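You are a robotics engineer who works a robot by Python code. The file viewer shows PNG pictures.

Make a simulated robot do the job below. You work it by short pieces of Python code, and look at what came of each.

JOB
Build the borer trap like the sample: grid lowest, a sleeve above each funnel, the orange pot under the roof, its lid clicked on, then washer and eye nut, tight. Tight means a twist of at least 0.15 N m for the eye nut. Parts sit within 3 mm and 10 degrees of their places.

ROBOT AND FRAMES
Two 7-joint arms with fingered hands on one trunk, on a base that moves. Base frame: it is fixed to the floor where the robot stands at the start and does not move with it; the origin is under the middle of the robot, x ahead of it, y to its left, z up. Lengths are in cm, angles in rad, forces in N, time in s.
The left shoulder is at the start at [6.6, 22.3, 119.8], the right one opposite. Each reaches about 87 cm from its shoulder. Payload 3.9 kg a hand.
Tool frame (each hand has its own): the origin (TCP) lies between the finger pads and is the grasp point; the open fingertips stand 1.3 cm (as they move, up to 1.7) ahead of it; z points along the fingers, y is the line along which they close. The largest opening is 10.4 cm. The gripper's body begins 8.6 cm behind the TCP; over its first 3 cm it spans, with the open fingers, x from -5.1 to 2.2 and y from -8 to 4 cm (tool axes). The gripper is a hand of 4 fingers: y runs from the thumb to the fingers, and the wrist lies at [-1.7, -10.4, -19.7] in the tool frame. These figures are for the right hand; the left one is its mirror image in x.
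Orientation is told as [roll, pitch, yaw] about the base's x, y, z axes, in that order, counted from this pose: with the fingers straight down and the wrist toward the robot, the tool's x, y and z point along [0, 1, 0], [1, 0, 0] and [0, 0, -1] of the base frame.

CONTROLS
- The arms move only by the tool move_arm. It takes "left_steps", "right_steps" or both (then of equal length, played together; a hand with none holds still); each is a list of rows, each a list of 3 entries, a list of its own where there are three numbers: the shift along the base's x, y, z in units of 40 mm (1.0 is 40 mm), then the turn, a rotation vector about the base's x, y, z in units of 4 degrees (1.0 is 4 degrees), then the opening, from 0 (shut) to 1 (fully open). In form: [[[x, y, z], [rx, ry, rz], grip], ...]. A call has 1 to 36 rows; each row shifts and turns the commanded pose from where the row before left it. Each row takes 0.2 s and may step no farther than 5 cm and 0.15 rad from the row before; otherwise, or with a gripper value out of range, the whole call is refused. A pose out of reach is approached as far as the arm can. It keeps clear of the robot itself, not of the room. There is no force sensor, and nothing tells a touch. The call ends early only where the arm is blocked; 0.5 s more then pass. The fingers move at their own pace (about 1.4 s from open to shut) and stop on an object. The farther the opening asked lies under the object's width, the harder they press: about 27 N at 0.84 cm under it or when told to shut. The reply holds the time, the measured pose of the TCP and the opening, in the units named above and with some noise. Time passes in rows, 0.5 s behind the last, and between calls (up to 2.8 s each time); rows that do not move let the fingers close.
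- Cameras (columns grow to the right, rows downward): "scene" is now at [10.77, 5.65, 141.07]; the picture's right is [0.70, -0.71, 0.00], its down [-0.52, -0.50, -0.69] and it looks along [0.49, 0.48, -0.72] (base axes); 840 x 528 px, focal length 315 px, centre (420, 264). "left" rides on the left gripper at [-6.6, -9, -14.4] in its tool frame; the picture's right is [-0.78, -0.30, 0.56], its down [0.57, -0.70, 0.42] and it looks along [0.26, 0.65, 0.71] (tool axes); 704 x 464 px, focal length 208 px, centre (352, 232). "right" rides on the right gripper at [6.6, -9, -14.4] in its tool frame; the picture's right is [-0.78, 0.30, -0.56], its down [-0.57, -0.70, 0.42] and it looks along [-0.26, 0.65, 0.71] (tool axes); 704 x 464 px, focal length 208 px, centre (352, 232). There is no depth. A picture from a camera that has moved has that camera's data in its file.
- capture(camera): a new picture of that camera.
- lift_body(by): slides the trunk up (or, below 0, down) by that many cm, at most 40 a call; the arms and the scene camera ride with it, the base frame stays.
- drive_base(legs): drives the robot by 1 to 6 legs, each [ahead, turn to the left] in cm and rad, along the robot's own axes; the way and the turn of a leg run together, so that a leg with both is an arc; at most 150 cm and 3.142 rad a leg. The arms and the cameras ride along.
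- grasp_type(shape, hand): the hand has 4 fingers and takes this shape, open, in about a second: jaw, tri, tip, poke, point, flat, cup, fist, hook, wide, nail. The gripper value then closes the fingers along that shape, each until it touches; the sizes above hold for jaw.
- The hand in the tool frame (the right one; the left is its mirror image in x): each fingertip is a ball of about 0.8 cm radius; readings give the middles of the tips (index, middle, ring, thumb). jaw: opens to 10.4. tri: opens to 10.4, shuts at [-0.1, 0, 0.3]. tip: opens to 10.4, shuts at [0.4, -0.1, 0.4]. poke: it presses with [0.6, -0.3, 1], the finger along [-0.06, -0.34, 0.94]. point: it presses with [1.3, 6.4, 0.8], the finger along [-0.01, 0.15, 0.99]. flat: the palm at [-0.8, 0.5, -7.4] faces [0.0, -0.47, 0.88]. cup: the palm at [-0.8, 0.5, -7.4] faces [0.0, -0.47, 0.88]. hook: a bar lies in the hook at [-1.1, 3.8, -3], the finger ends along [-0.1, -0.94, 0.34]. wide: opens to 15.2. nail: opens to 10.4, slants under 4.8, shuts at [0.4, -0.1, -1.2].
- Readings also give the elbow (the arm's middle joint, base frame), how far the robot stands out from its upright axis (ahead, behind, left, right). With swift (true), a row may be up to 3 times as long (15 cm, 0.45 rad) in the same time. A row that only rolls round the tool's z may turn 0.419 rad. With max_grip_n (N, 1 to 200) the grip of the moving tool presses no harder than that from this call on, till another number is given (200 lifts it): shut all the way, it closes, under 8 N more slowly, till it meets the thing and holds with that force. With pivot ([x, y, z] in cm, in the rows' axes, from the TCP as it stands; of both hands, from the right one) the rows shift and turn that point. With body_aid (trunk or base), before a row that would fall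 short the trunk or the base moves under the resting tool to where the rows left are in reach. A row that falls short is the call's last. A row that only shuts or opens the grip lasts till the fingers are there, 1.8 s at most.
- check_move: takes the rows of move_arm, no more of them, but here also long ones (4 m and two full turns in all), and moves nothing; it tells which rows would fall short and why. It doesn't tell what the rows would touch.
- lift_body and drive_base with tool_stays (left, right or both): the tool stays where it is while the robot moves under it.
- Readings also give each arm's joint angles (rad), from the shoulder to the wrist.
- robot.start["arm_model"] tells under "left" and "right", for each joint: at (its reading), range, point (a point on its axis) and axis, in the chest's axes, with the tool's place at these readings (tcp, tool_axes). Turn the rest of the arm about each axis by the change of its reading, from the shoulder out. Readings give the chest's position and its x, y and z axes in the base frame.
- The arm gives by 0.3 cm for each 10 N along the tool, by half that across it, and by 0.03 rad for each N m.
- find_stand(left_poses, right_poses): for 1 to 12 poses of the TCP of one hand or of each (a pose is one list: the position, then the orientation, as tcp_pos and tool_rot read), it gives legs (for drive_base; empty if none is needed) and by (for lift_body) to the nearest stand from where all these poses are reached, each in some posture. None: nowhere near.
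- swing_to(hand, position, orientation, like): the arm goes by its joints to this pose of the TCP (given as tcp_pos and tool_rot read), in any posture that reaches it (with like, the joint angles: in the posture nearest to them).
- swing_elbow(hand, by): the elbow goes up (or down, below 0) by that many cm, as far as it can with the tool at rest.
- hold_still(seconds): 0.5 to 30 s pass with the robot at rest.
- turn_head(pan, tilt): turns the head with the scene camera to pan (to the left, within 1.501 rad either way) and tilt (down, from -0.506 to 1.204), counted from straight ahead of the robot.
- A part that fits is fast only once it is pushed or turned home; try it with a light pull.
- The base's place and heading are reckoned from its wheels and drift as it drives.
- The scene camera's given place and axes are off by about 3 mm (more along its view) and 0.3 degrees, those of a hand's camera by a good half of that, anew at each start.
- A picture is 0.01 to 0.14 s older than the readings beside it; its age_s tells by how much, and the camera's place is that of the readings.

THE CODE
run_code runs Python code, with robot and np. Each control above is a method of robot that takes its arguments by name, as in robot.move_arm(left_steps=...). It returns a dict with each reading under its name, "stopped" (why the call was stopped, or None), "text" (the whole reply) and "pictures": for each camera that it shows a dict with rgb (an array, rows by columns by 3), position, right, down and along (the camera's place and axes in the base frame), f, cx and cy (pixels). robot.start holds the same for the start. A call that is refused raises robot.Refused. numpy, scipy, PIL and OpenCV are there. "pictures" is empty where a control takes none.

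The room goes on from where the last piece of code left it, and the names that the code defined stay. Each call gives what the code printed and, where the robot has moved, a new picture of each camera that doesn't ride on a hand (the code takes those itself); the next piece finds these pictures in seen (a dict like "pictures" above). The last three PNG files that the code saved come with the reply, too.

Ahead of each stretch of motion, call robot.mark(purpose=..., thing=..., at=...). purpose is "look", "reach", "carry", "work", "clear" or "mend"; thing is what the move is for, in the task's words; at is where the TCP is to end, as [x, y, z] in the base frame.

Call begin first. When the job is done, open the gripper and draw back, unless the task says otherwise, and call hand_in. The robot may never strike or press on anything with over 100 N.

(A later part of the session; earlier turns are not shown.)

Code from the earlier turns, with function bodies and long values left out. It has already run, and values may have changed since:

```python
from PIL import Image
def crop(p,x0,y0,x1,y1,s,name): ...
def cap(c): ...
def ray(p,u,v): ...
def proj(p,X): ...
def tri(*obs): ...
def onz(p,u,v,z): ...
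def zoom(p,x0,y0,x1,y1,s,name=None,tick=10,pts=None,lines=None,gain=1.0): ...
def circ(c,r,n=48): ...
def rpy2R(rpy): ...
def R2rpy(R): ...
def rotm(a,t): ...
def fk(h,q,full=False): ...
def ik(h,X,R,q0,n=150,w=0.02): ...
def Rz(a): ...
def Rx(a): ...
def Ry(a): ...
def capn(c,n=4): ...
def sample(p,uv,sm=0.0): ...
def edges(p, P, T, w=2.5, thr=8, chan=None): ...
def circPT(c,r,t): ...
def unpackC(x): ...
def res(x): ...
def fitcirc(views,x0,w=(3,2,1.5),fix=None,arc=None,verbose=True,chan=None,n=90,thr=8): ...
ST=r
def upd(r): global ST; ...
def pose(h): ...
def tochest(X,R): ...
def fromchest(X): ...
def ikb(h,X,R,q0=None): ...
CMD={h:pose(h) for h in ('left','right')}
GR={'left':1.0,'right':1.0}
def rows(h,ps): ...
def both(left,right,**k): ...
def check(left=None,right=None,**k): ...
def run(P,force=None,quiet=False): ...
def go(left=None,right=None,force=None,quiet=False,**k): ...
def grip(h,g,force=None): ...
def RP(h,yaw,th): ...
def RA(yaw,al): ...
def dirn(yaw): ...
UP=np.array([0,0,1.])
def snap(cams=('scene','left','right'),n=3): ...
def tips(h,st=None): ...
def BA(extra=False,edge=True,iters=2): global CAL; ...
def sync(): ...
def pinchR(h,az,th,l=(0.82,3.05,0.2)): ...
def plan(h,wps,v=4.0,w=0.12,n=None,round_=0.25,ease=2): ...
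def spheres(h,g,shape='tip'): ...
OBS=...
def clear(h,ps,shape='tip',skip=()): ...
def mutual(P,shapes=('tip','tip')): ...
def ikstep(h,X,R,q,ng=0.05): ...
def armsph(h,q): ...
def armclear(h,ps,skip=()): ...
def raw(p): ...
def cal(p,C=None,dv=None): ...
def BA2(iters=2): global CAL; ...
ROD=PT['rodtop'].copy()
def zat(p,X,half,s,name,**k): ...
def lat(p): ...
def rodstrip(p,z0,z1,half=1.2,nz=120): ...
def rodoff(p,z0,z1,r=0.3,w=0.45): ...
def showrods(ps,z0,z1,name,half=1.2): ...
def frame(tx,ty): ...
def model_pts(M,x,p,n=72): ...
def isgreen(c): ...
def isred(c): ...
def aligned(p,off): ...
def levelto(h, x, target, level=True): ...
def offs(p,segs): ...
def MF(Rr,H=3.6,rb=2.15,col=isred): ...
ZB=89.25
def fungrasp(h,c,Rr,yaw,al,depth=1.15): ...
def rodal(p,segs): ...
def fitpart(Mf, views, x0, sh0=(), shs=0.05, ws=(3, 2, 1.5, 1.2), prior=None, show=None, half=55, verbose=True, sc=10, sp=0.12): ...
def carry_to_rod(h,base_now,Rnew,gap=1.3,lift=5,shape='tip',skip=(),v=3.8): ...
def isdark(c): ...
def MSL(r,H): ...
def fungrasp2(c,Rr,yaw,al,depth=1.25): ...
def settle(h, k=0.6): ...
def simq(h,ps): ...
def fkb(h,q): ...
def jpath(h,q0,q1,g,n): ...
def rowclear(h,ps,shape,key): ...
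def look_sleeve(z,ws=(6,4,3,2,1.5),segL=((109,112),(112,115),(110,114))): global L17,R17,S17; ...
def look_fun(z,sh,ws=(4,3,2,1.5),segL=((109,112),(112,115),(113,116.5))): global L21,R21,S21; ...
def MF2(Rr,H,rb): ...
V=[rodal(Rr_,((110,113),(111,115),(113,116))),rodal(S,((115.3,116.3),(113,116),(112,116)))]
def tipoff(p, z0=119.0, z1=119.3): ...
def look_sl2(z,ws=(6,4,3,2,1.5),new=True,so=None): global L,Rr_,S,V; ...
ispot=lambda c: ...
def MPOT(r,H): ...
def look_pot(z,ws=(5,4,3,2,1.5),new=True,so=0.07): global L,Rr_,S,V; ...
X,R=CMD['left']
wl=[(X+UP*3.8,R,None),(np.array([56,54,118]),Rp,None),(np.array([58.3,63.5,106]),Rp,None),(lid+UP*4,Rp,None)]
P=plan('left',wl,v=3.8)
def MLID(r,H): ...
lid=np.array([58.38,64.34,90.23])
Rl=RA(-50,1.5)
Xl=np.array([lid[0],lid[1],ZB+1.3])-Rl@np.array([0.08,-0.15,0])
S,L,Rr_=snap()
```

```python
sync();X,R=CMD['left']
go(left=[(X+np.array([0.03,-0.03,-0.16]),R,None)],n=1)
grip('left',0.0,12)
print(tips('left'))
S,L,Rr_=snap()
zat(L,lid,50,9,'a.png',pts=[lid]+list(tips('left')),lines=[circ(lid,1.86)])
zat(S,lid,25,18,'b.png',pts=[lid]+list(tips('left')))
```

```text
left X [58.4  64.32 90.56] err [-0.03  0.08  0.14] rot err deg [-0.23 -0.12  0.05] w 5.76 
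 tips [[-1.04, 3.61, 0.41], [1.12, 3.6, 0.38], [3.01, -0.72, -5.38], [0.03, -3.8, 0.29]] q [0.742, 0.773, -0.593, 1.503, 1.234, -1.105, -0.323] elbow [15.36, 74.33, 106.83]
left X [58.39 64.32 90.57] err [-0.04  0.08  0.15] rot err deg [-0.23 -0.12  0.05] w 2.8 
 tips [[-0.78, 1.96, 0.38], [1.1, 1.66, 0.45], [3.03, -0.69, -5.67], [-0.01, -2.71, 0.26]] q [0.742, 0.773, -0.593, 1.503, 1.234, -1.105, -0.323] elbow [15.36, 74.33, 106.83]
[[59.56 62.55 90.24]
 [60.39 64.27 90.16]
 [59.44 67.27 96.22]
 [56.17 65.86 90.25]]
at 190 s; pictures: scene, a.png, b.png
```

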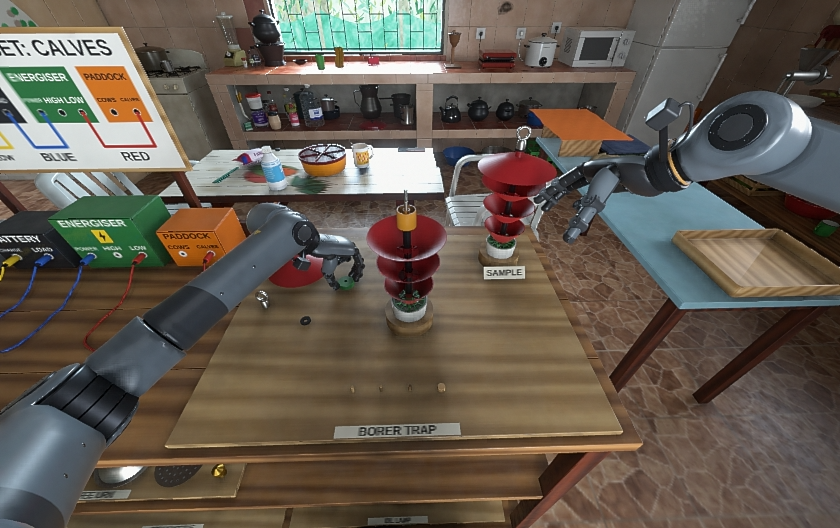

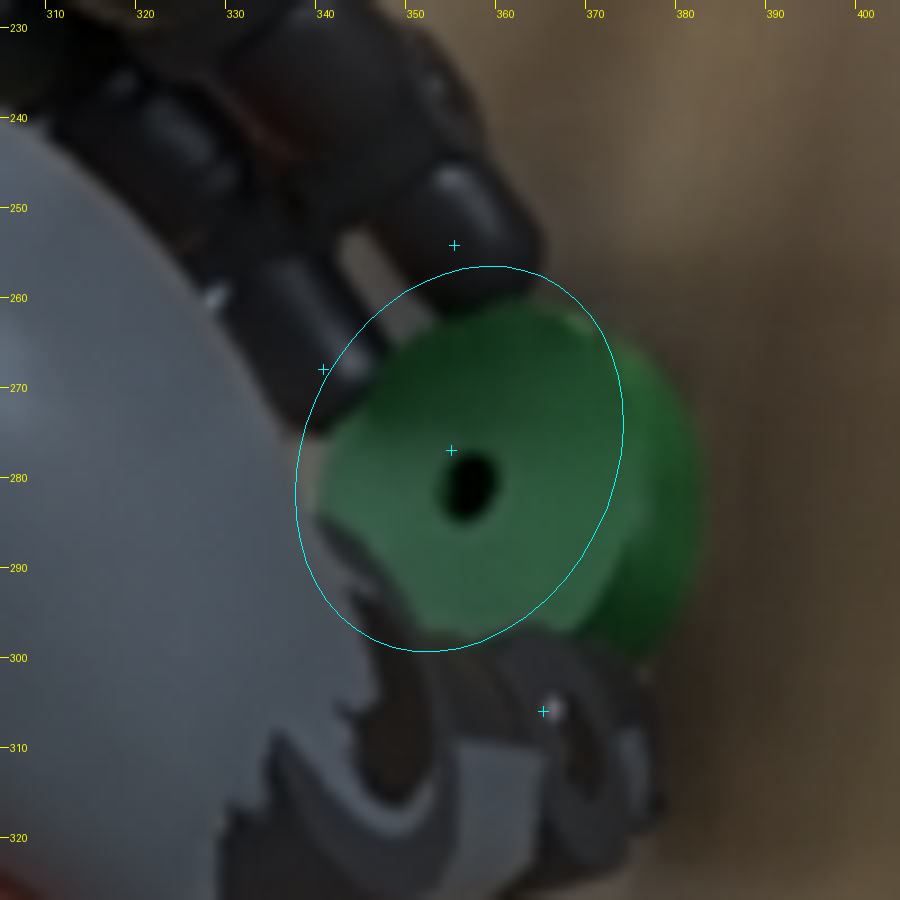

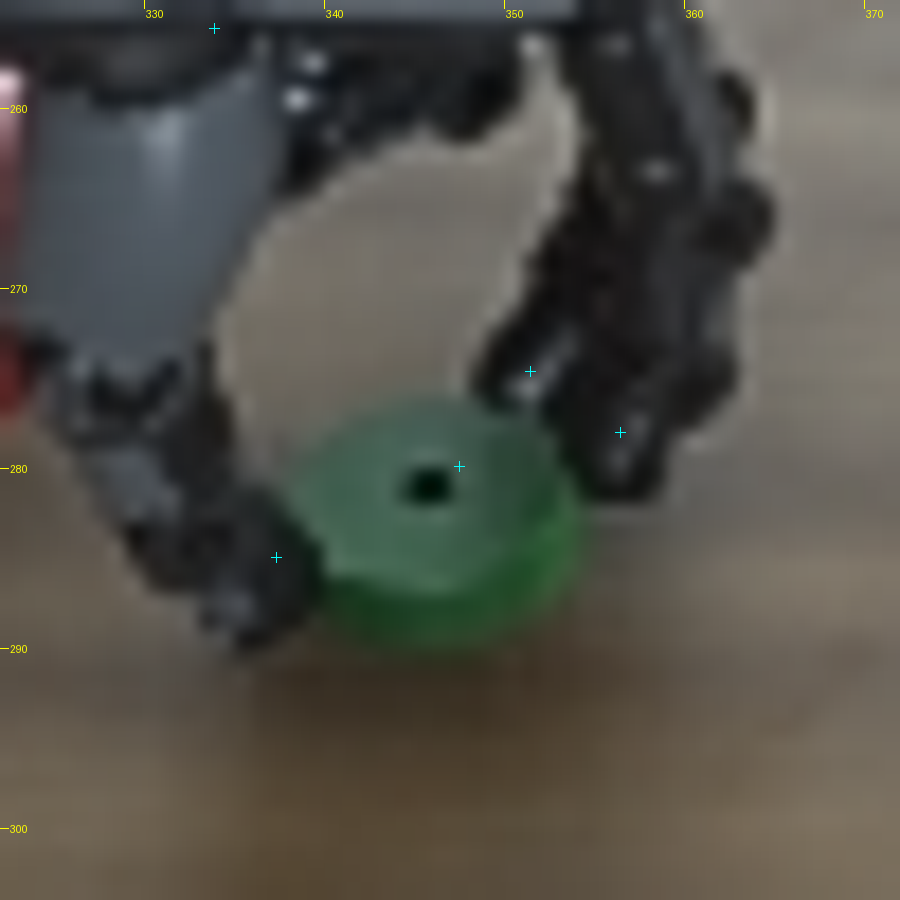

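```python
sync();X,R=CMD['left']
cl=onz(L,357,281,90.23);print(cl,R.T@(cl-X))
bl=R.T@(np.array([cl[0],cl[1],ZB])-X)
Xt=ROD+UP*1.3-Rl@bl
robot.mark(purpose='carry',thing='lid',at=Xt.tolist())
go(left=[(X+UP*3,R,None)],v=1.0,ease=2)
S,L,Rr_=snap()
zat(L,cl+UP*3,50,9,'a.png',pts=[cl+UP*3]+list(tips('left')),lines=[circ(cl+UP*3,1.86)])
zat(S,cl+UP*3,25,18,'b.png',pts=[cl+UP*3]+list(tips('left')))
```

```text
[58.01 64.55 90.23] [-0.03 -0.45  0.33]
left X [58.54 64.19 93.36] err [ 0.15 -0.13 -0.21] rot err deg [-0.16 -0.03  0.11] w 0.01 
 tips [[-0.71, 0.45, 0.34], [1.06, 0.41, 0.4], [2.96, -0.72, -5.4], [-0.02, -0.92, 0.35]] q [0.77, 0.792, -0.571, 1.532, 1.251, -1.15, -0.295] elbow [15.53, 74.69, 107.74]
at 192 s; pictures: scene, a.png, b.png
```

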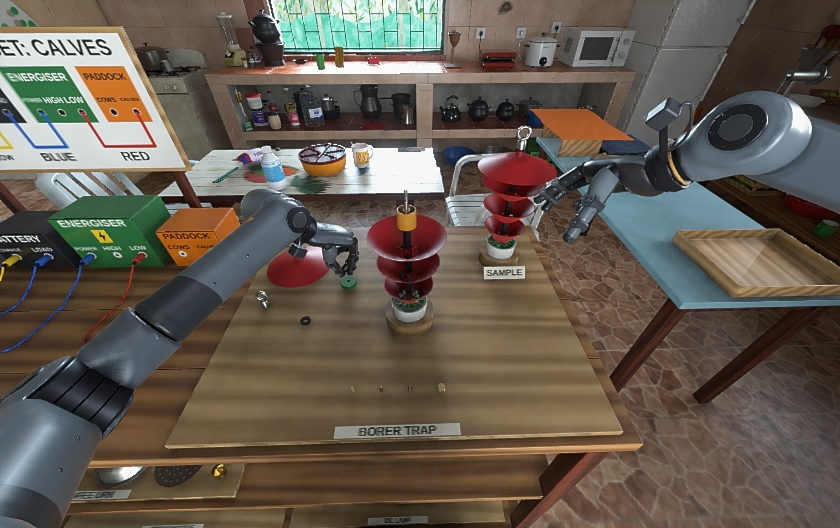

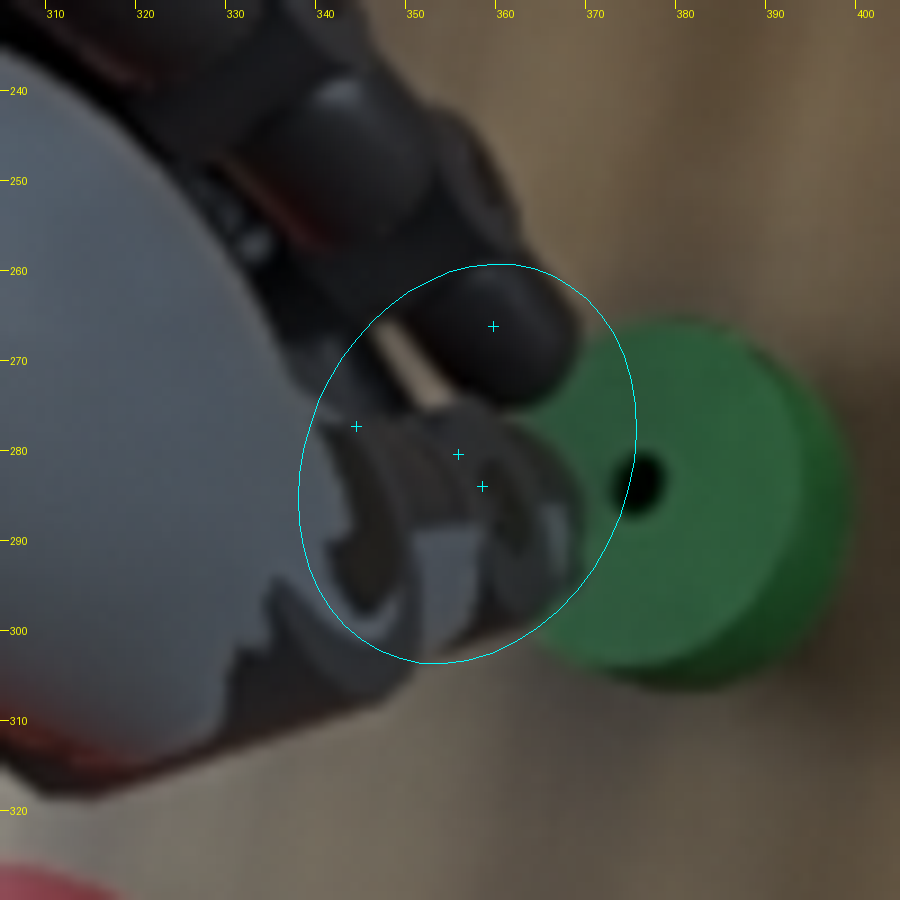

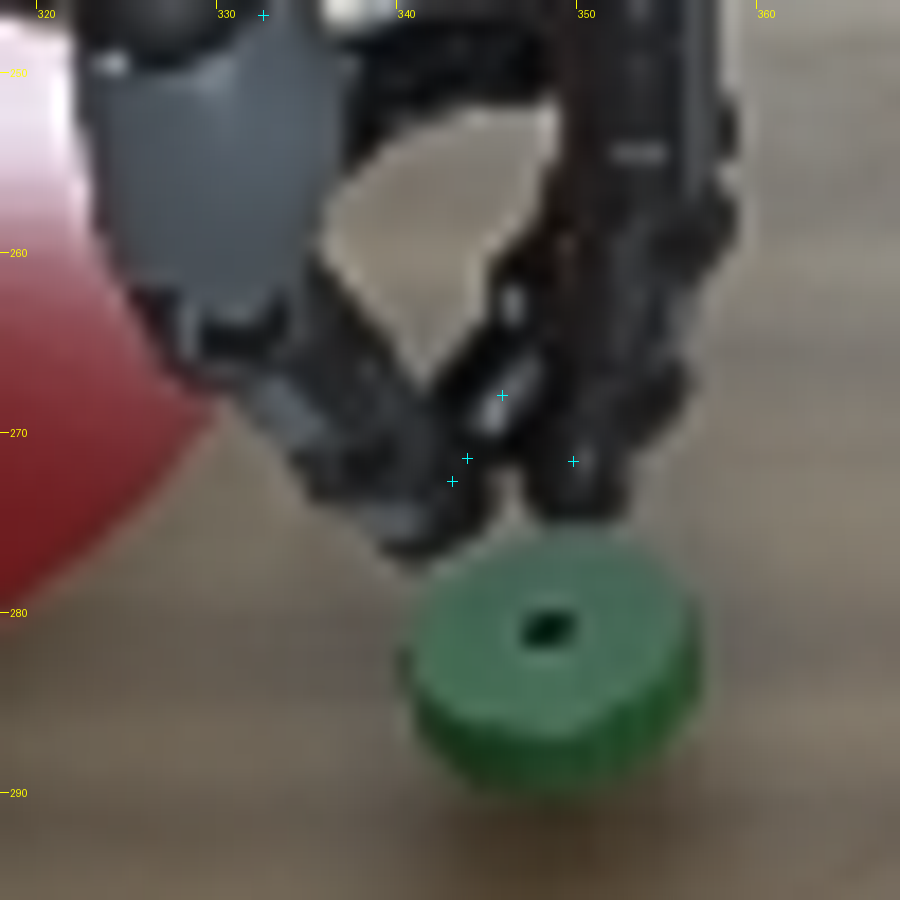

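```python
robot.mark(purpose='mend',thing='lid',at=[58.2,64.0,89.5])
upd(robot.grasp_type(shape='nail',hand='left'));GR['left']=1.0
print(ST['left_fingertips'],ST['left_gripper_width'])
sync();grip('left',0.45,6)
S,L,Rr_=snap()
x=fitpart(MLID,[L,S],[58.1,64.0,ZB,0,0],(1.86,0.98),shs=0.02,ws=(5,3,2,1.5),show='c.png',half=(30,15),prior=(np.array([58.1,64.0,ZB,0,0]),np.array([1,1,0.03,0.002,0.002])))
X,R=pose('left');print(tips('left'))
zat(L,X,60,8,'a.png',pts=list(tips('left')))
zat(S,X,30,16,'b.png',pts=list(tips('left')),gain=1.4)
```

```text
[[-1.18, 5.68, 0.38], [1.08, -0.37, -4.55], [2.96, -0.72, -5.4], [-0.04, -5.82, 0.19]] 10.11
left X [58.54 64.19 93.34] err [0. 0. 0.] rot err deg [0. 0. 0.] w 4.67 
 tips [[-0.97, 2.94, -1.22], [1.08, -0.37, -4.55], [2.96, -0.72, -5.4], [-0.08, -3.24, -1.35]] q [0.77, 0.792, -0.571, 1.531, 1.251, -1.15, -0.295] elbow [15.53, 74.69, 107.74]
base [58.03 63.9  89.25] rel rod [5.842, 16.875, -30.133] tilt deg [ 0.   -0.01] shape [1.86 0.97] sd [0.05 0.04 0.03] [0.11 0.11]
  views [ 0.05  0.08 -0.02  0.02 -0.    0.02] [(80, 0.13), (84, 0.11)]
[[60.38 61.74 94.64]
 [58.76 65.36 97.88]
 [59.53 67.12 98.72]
 [55.81 65.99 94.61]]
at 195 s; pictures: scene, c.png, a.png, b.png
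```

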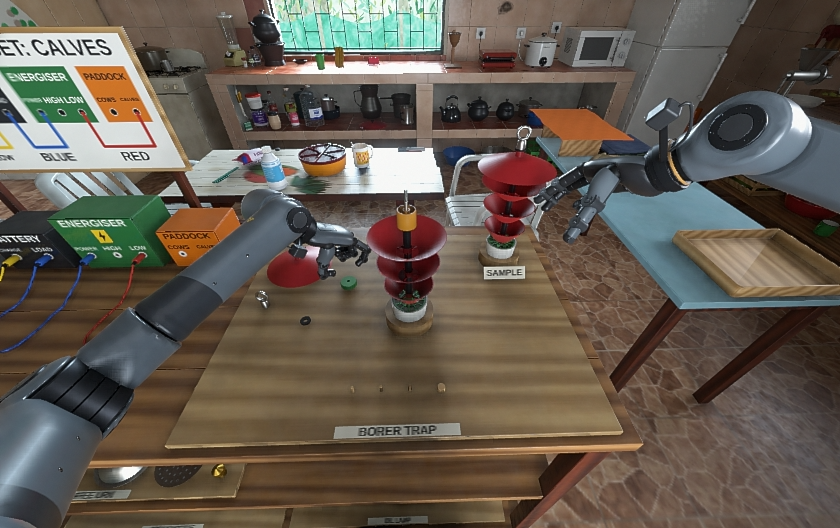

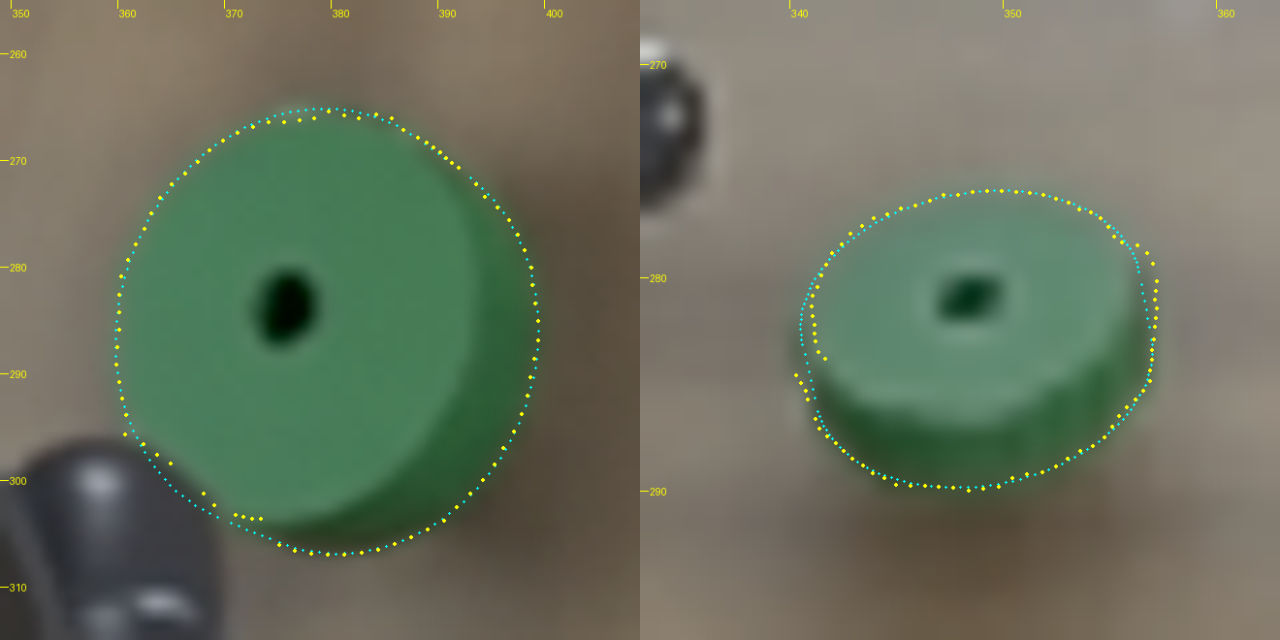

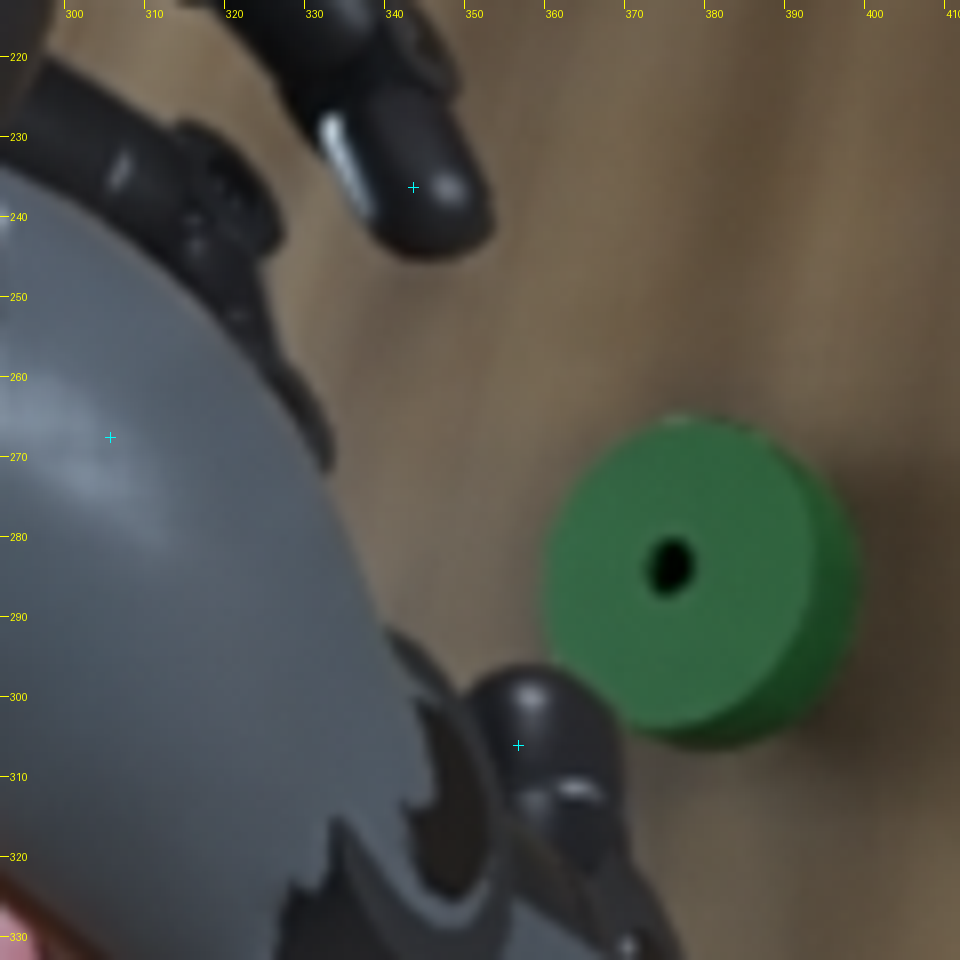

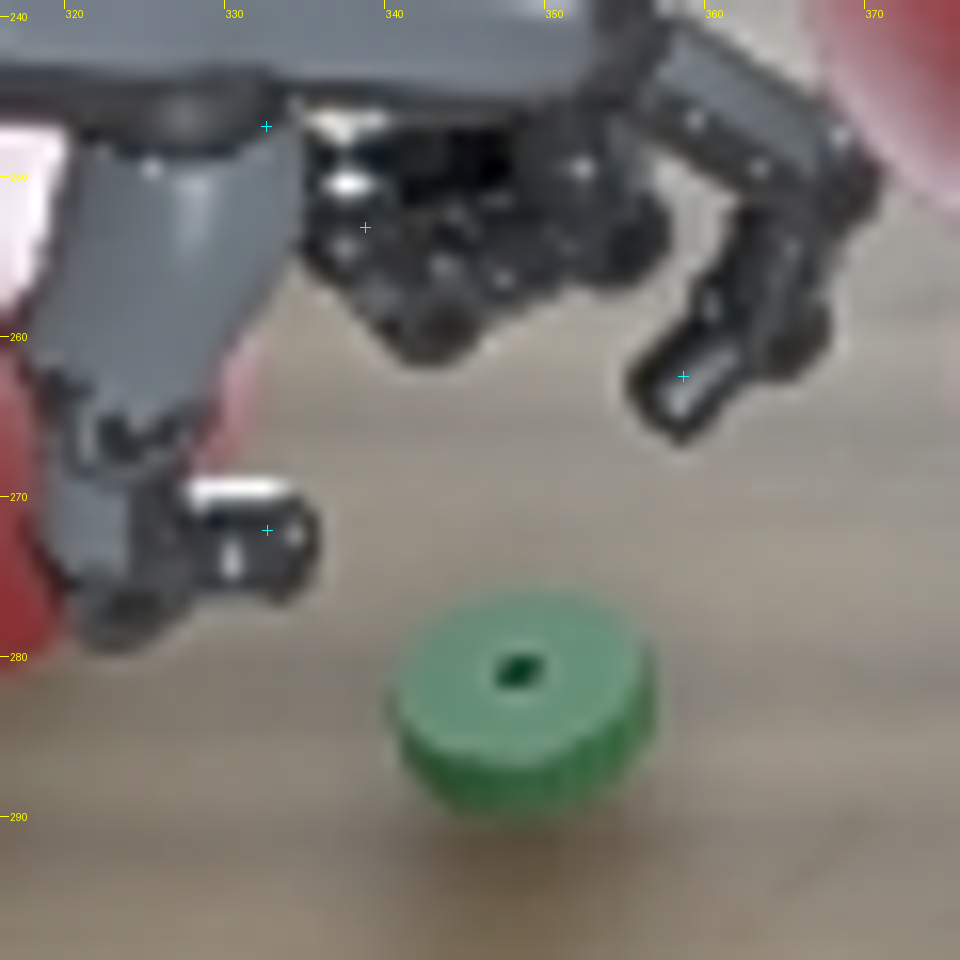

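```python
lid=onz(L,375.6,283.9,90.23);print(lid)
sync();X,R=CMD['left']
mid=np.array([-0.5,-0.13,-1.28])
Xl=np.array([lid[0],lid[1],ZB+0.72])-R@mid
go(left=[(np.array([Xl[0],Xl[1],Xl[2]+2]),R,None),(Xl,R,None)],v=1.2)
print(tips('left'))
S,L,Rr_=snap()
zat(L,lid,50,9,'a.png',pts=[lid]+list(tips('left')),lines=[circ(lid,1.86),tips('left')[[0,3]]])
zat(S,lid,25,18,'b.png',pts=[lid]+list(tips('left')),gain=1.4)
```

```text
[58.08 64.01 90.23]
left X [58.4  64.35 88.85] err [-0.1   0.03  0.16] rot err deg [ 0.09 -0.07  0.  ] w 4.62 
 tips [[-0.97, 2.94, -1.22], [1.08, -0.37, -4.55], [2.96, -0.72, -5.4], [-0.08, -3.24, -1.35]] q [0.726, 0.756, -0.599, 1.475, 1.225, -1.079, -0.349] elbow [15.32, 73.97, 105.98]
[[60.23 61.89 90.15]
 [58.61 65.51 93.39]
 [59.38 67.27 94.23]
 [55.66 66.15 90.12]]
at 197 s; pictures: scene, a.png, b.png
```

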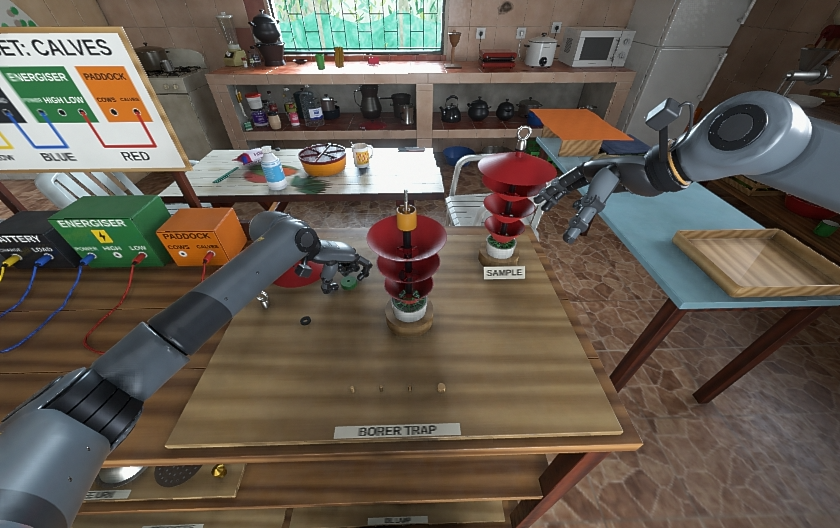

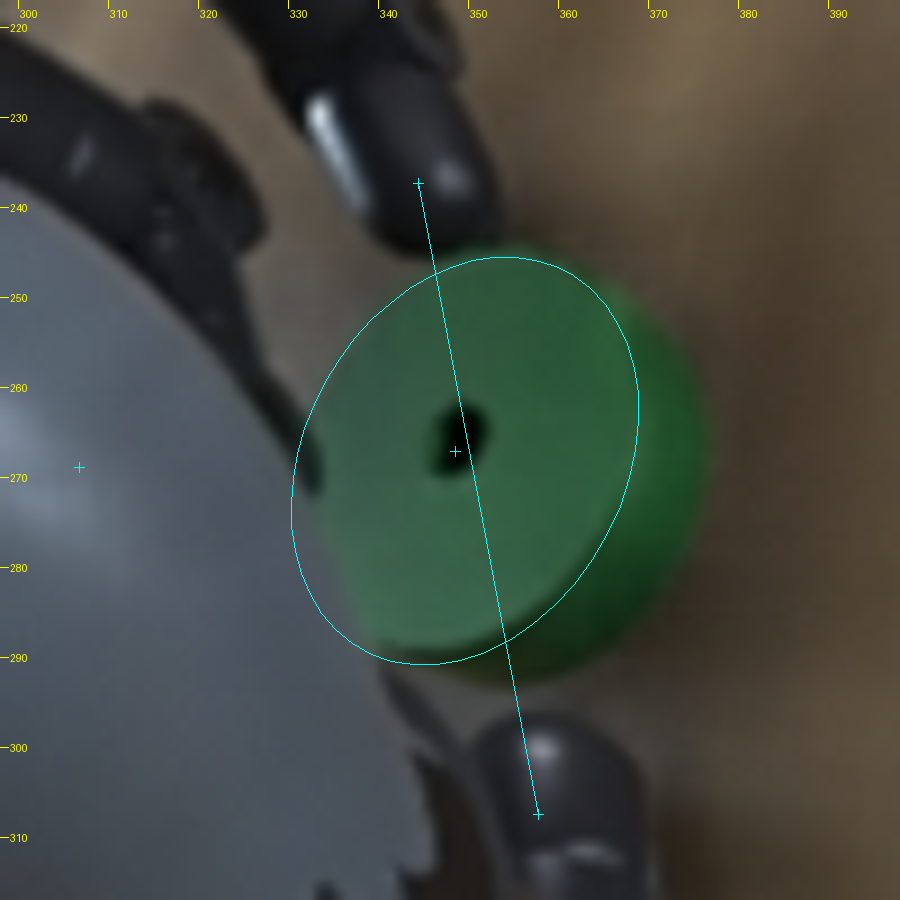

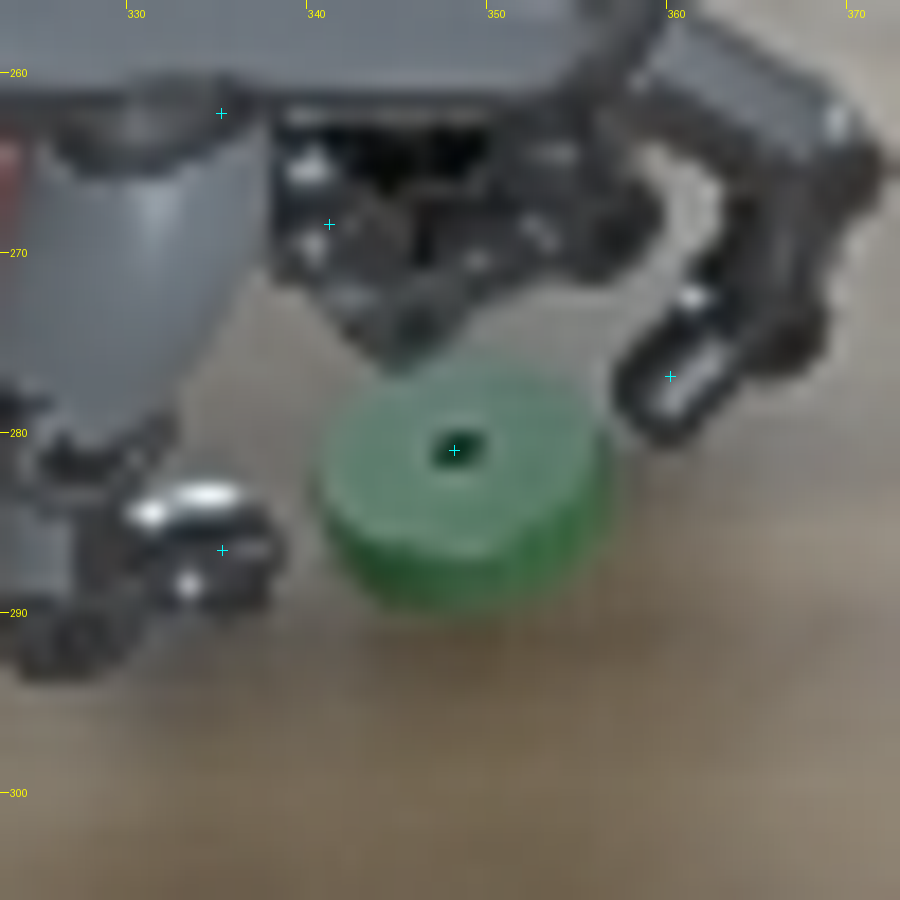

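```python
sync();X,R=CMD['left']
run({'left':[(X+np.array([0.05,-0.04,-0.15]),R,0.45)]})
grip('left',0.0,6)
print(tips('left'))
S,L,Rr_=snap()
zat(L,lid,50,9,'a.png',pts=[lid]+list(tips('left')),lines=[circ(lid,1.86),tips('left')[[0,3]]])
zat(S,lid,25,18,'b.png',pts=[lid]+list(tips('left')),gain=1.4)
```

```text
left X [58.37 64.33 88.83] err [-0.08  0.02  0.13] rot err deg [0. 0. 0.] w 4.63 
 tips [[-0.97, 2.94, -1.22], [1.08, -0.37, -4.55], [2.96, -0.72, -5.4], [0.11, -3.2, -1.27]] q [0.726, 0.754, -0.6, 1.471, 1.223, -1.079, -0.349] elbow [14.97, 73.99, 106.08]
left X [58.35 64.4  88.82] err [-0.1   0.09  0.12] rot err deg [ 0.03  0.05 -0.11] w 3.35 
 tips [[-0.89, 2.17, -1.04], [1.09, -0.33, -4.65], [2.96, -0.72, -5.4], [-0.03, -2.65, -1.26]] q [0.726, 0.752, -0.6, 1.473, 1.223, -1.079, -0.349] elbow [14.97, 73.99, 106.08]
[[59.6  62.44 89.91]
 [58.6  65.55 93.46]
 [59.34 67.31 94.2 ]
 [56.13 65.91 90.01]]
at 198 s; pictures: scene, a.png, b.png
```

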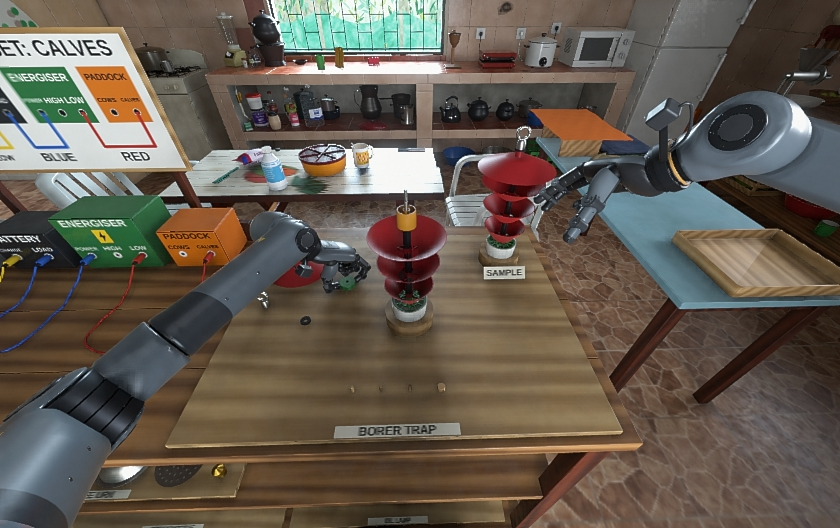

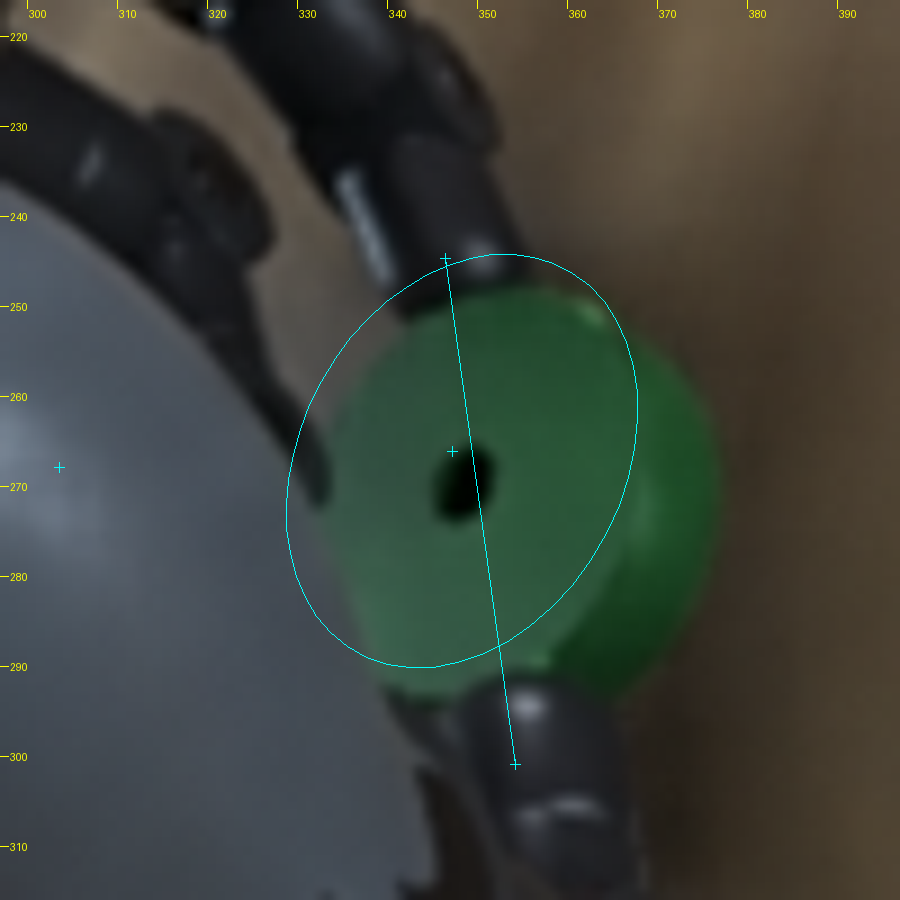

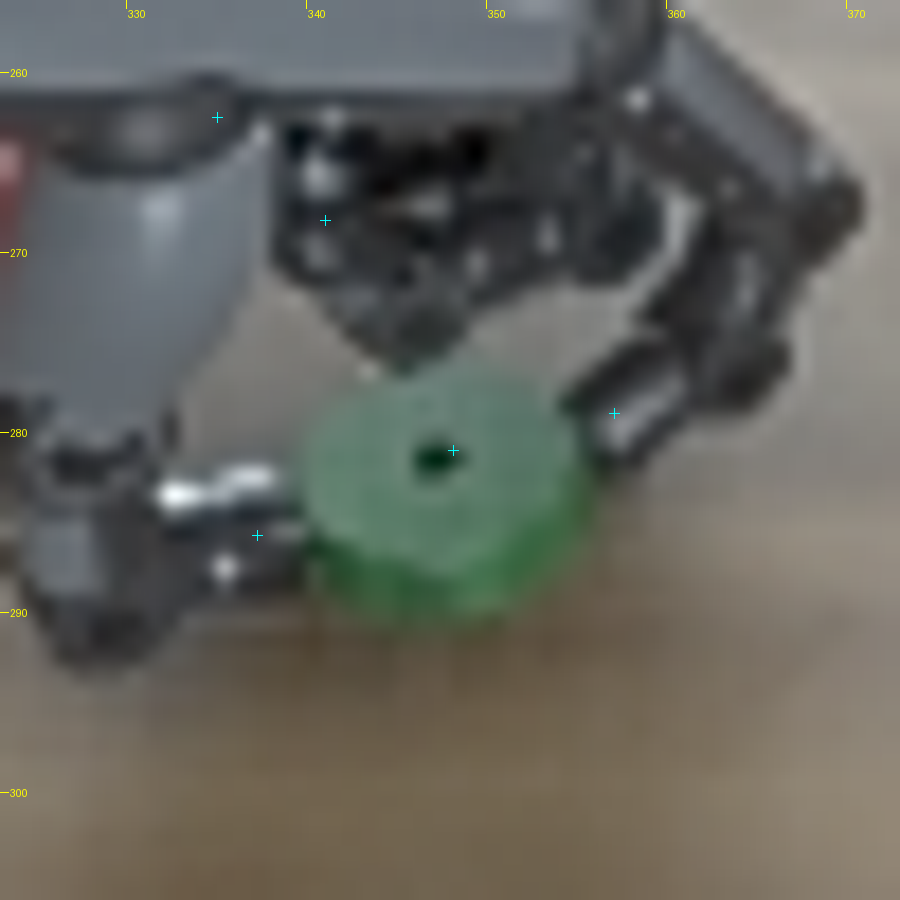

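```python
sync();X,R=CMD['left']
cl=onz(L,348.7,269.6,90.23);print(cl,R.T@(cl-X))
bl=R.T@(np.array([cl[0],cl[1],ZB])-X)
Xt=ROD+UP*1.3-Rl@bl
robot.mark(purpose='carry',thing='lid',at=Xt.tolist())
go(left=[(X+UP*3.2,R,None)],v=0.8,ease=1)
S,L,Rr_=snap()
x=fitpart(MLID,[L,S],[*cl[:2],ZB+3.1,0,0],(1.86,0.98),shs=0.02,ws=(5,3,2,1.5),show='c.png',half=(35,15))
zat(S,cl+UP*3,25,18,'b.png',pts=[cl+UP*3]+list(tips('left')),gain=1.4)
```

```text
[57.79 64.19 90.23] [-0.5  -0.3  -1.42]
left X [58.31 64.32 91.81] err [-0.04 -0.08 -0.21] rot err deg [-0.19  0.13  0.17] w 3.11 
 tips [[-0.89, 2.17, -1.04], [1.12, -0.35, -5.66], [3.06, -0.49, -6.4], [0.0, -2.6, -1.34]] q [0.749, 0.78, -0.576, 1.518, 1.239, -1.129, -0.312] elbow [15.33, 74.72, 107.03]
base [57.85 64.11 92.17] rel rod [5.663, 17.075, -27.213] tilt deg [-2.82  1.13] shape [1.85 0.98] sd [0.1  0.07 0.15] [1.28 1.36]
  views [ 0.02 -0.03 -0.   -0.02 -0.02 -0.04] [(57, 0.13), (82, 0.09)]
at 200 s; pictures: scene, c.png, b.png
```

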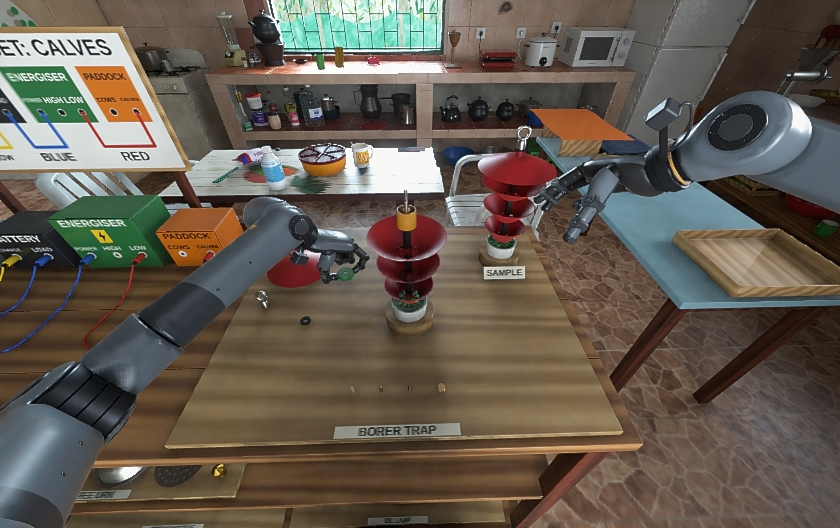

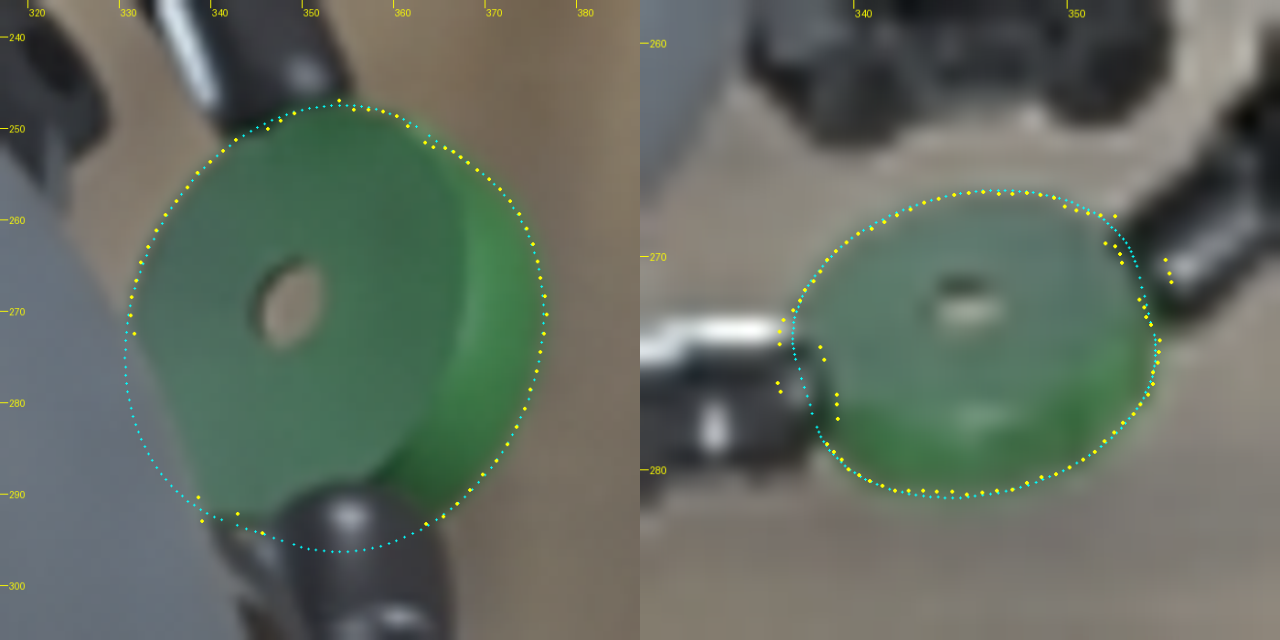

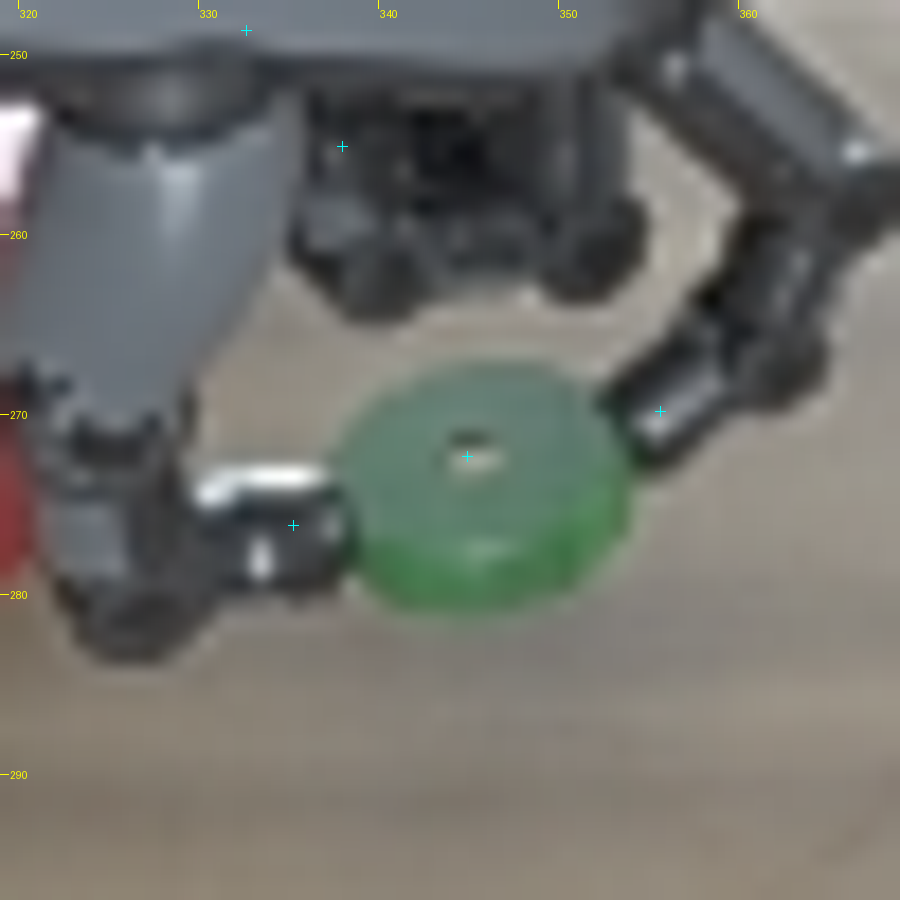

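```python
sync();X,R=CMD['left']
bl=R.T@(x[:3]-X);print(bl)
Xt=ROD+UP*0.9-Rl@bl
wl=[(X+UP*12+np.array([0,-0.5,0]),R,None),(np.array([56.5,58,117]),Rl,None),(Xt+[1.2,3.5,0.8],Rl,None),(Xt,Rl,None)]
P={'left':plan('left',wl,v=3.6,ease=3)}
del OBS['lid']
clear('left',P['left'],'nail');rowclear('left',P['left'],'nail','f3');armclear('left',P['left']);print(np.array([p[0] for p in P['left']]))
run(P)
def look_lid(z,ws=(5,4,3,2,1.5),new=True,so=None):
    global S,L,Rr_,V
    if new: S,L,Rr_=snap()
    so=rodoff(S,116.3,117.2) if so is None else so;print('scene',so)
    V=[rodal(Rr_,((116.2,117.2),(116.4,117.1),(116.3,117.0))),aligned(S,so)]
    showrods([L,Rr_,S],112,124,'b.png',half=2.2)
    return fitpart(MLID,V,[*ROD[:2],z,0,0],(1.86,0.98),shs=0.02,ws=ws,show='a.png',half=(55,20))
x=look_lid(120.3,so=0.09)
zat(L,ROD+UP*1.8,45,10,'c.png',pts=[ROD])
```

```text
[-0.44 -0.24 -0.36]
left clearance {'rod': (-0.4, 13.0, 7.0), 'board': (2.2, 0.0, 0.0), 'pot': (2.8, 13.0, 0.0), 'f3': (5.1, 7.0, 0.0), 'sl3': (5.9, 13.0, 0.0)}
f3 [9.3 9.2 9.  8.1 7.7 6.7 5.7 5.1 5.6 6.4 7.9 8.3 7.9 7.7]
left arm clearance {'f3': (7.8, 0.0, 7.0)} q [ 1.24  0.81 -0.57  1.87  1.38 -1.52  0.33] margin 0.47 elbow [ 22.23  73.21 119.11]
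[[ 58.31  64.28  92.68]
 [ 58.31  64.21  94.43]
 [ 58.31  64.1   97.06]
 [ 58.31  63.96 100.55]
 [ 58.19  63.45 104.01]
 [ 57.83  62.29 107.28]
 [ 57.4   60.89 110.46]
 [ 56.96  59.48 113.64]
 [ 56.39  57.74 116.61]
 [ 55.41  55.03 118.53]
 [ 54.33  52.06 120.03]
 [ 53.48  49.67 120.48]
 [ 52.93  48.05 120.11]
 [ 52.65  47.25 119.93]]
left X [ 52.51  47.08 119.87] err [-0.14 -0.17 -0.06] rot err deg [ 0.03 -0.15 -0.02] w 3.11 
 tips [[-0.89, 2.17, -1.04], [1.12, -0.35, -5.66], [3.06, -0.49, -6.4], [0.0, -2.6, -1.34]] q [1.213, 0.757, -0.527, 1.873, 1.332, -1.569, 0.318] elbow [22.72, 72.42, 117.86]
scene 0.09
right rod off [0.03 0.03 0.02]
base [ 52.04  46.99 120.28] rel rod [-0.149, -0.039, 0.904] tilt deg [-1.35 -0.86] shape [1.86 0.98] sd [0.02 0.03 0.09] [0.73 0.76]
  views [ 0.03  0.02  0.02 -0.03 -0.02 -0.02] [(39, 0.1), (33, 0.11)]
at 203 s; pictures: scene, b.png, a.png, c.png
```

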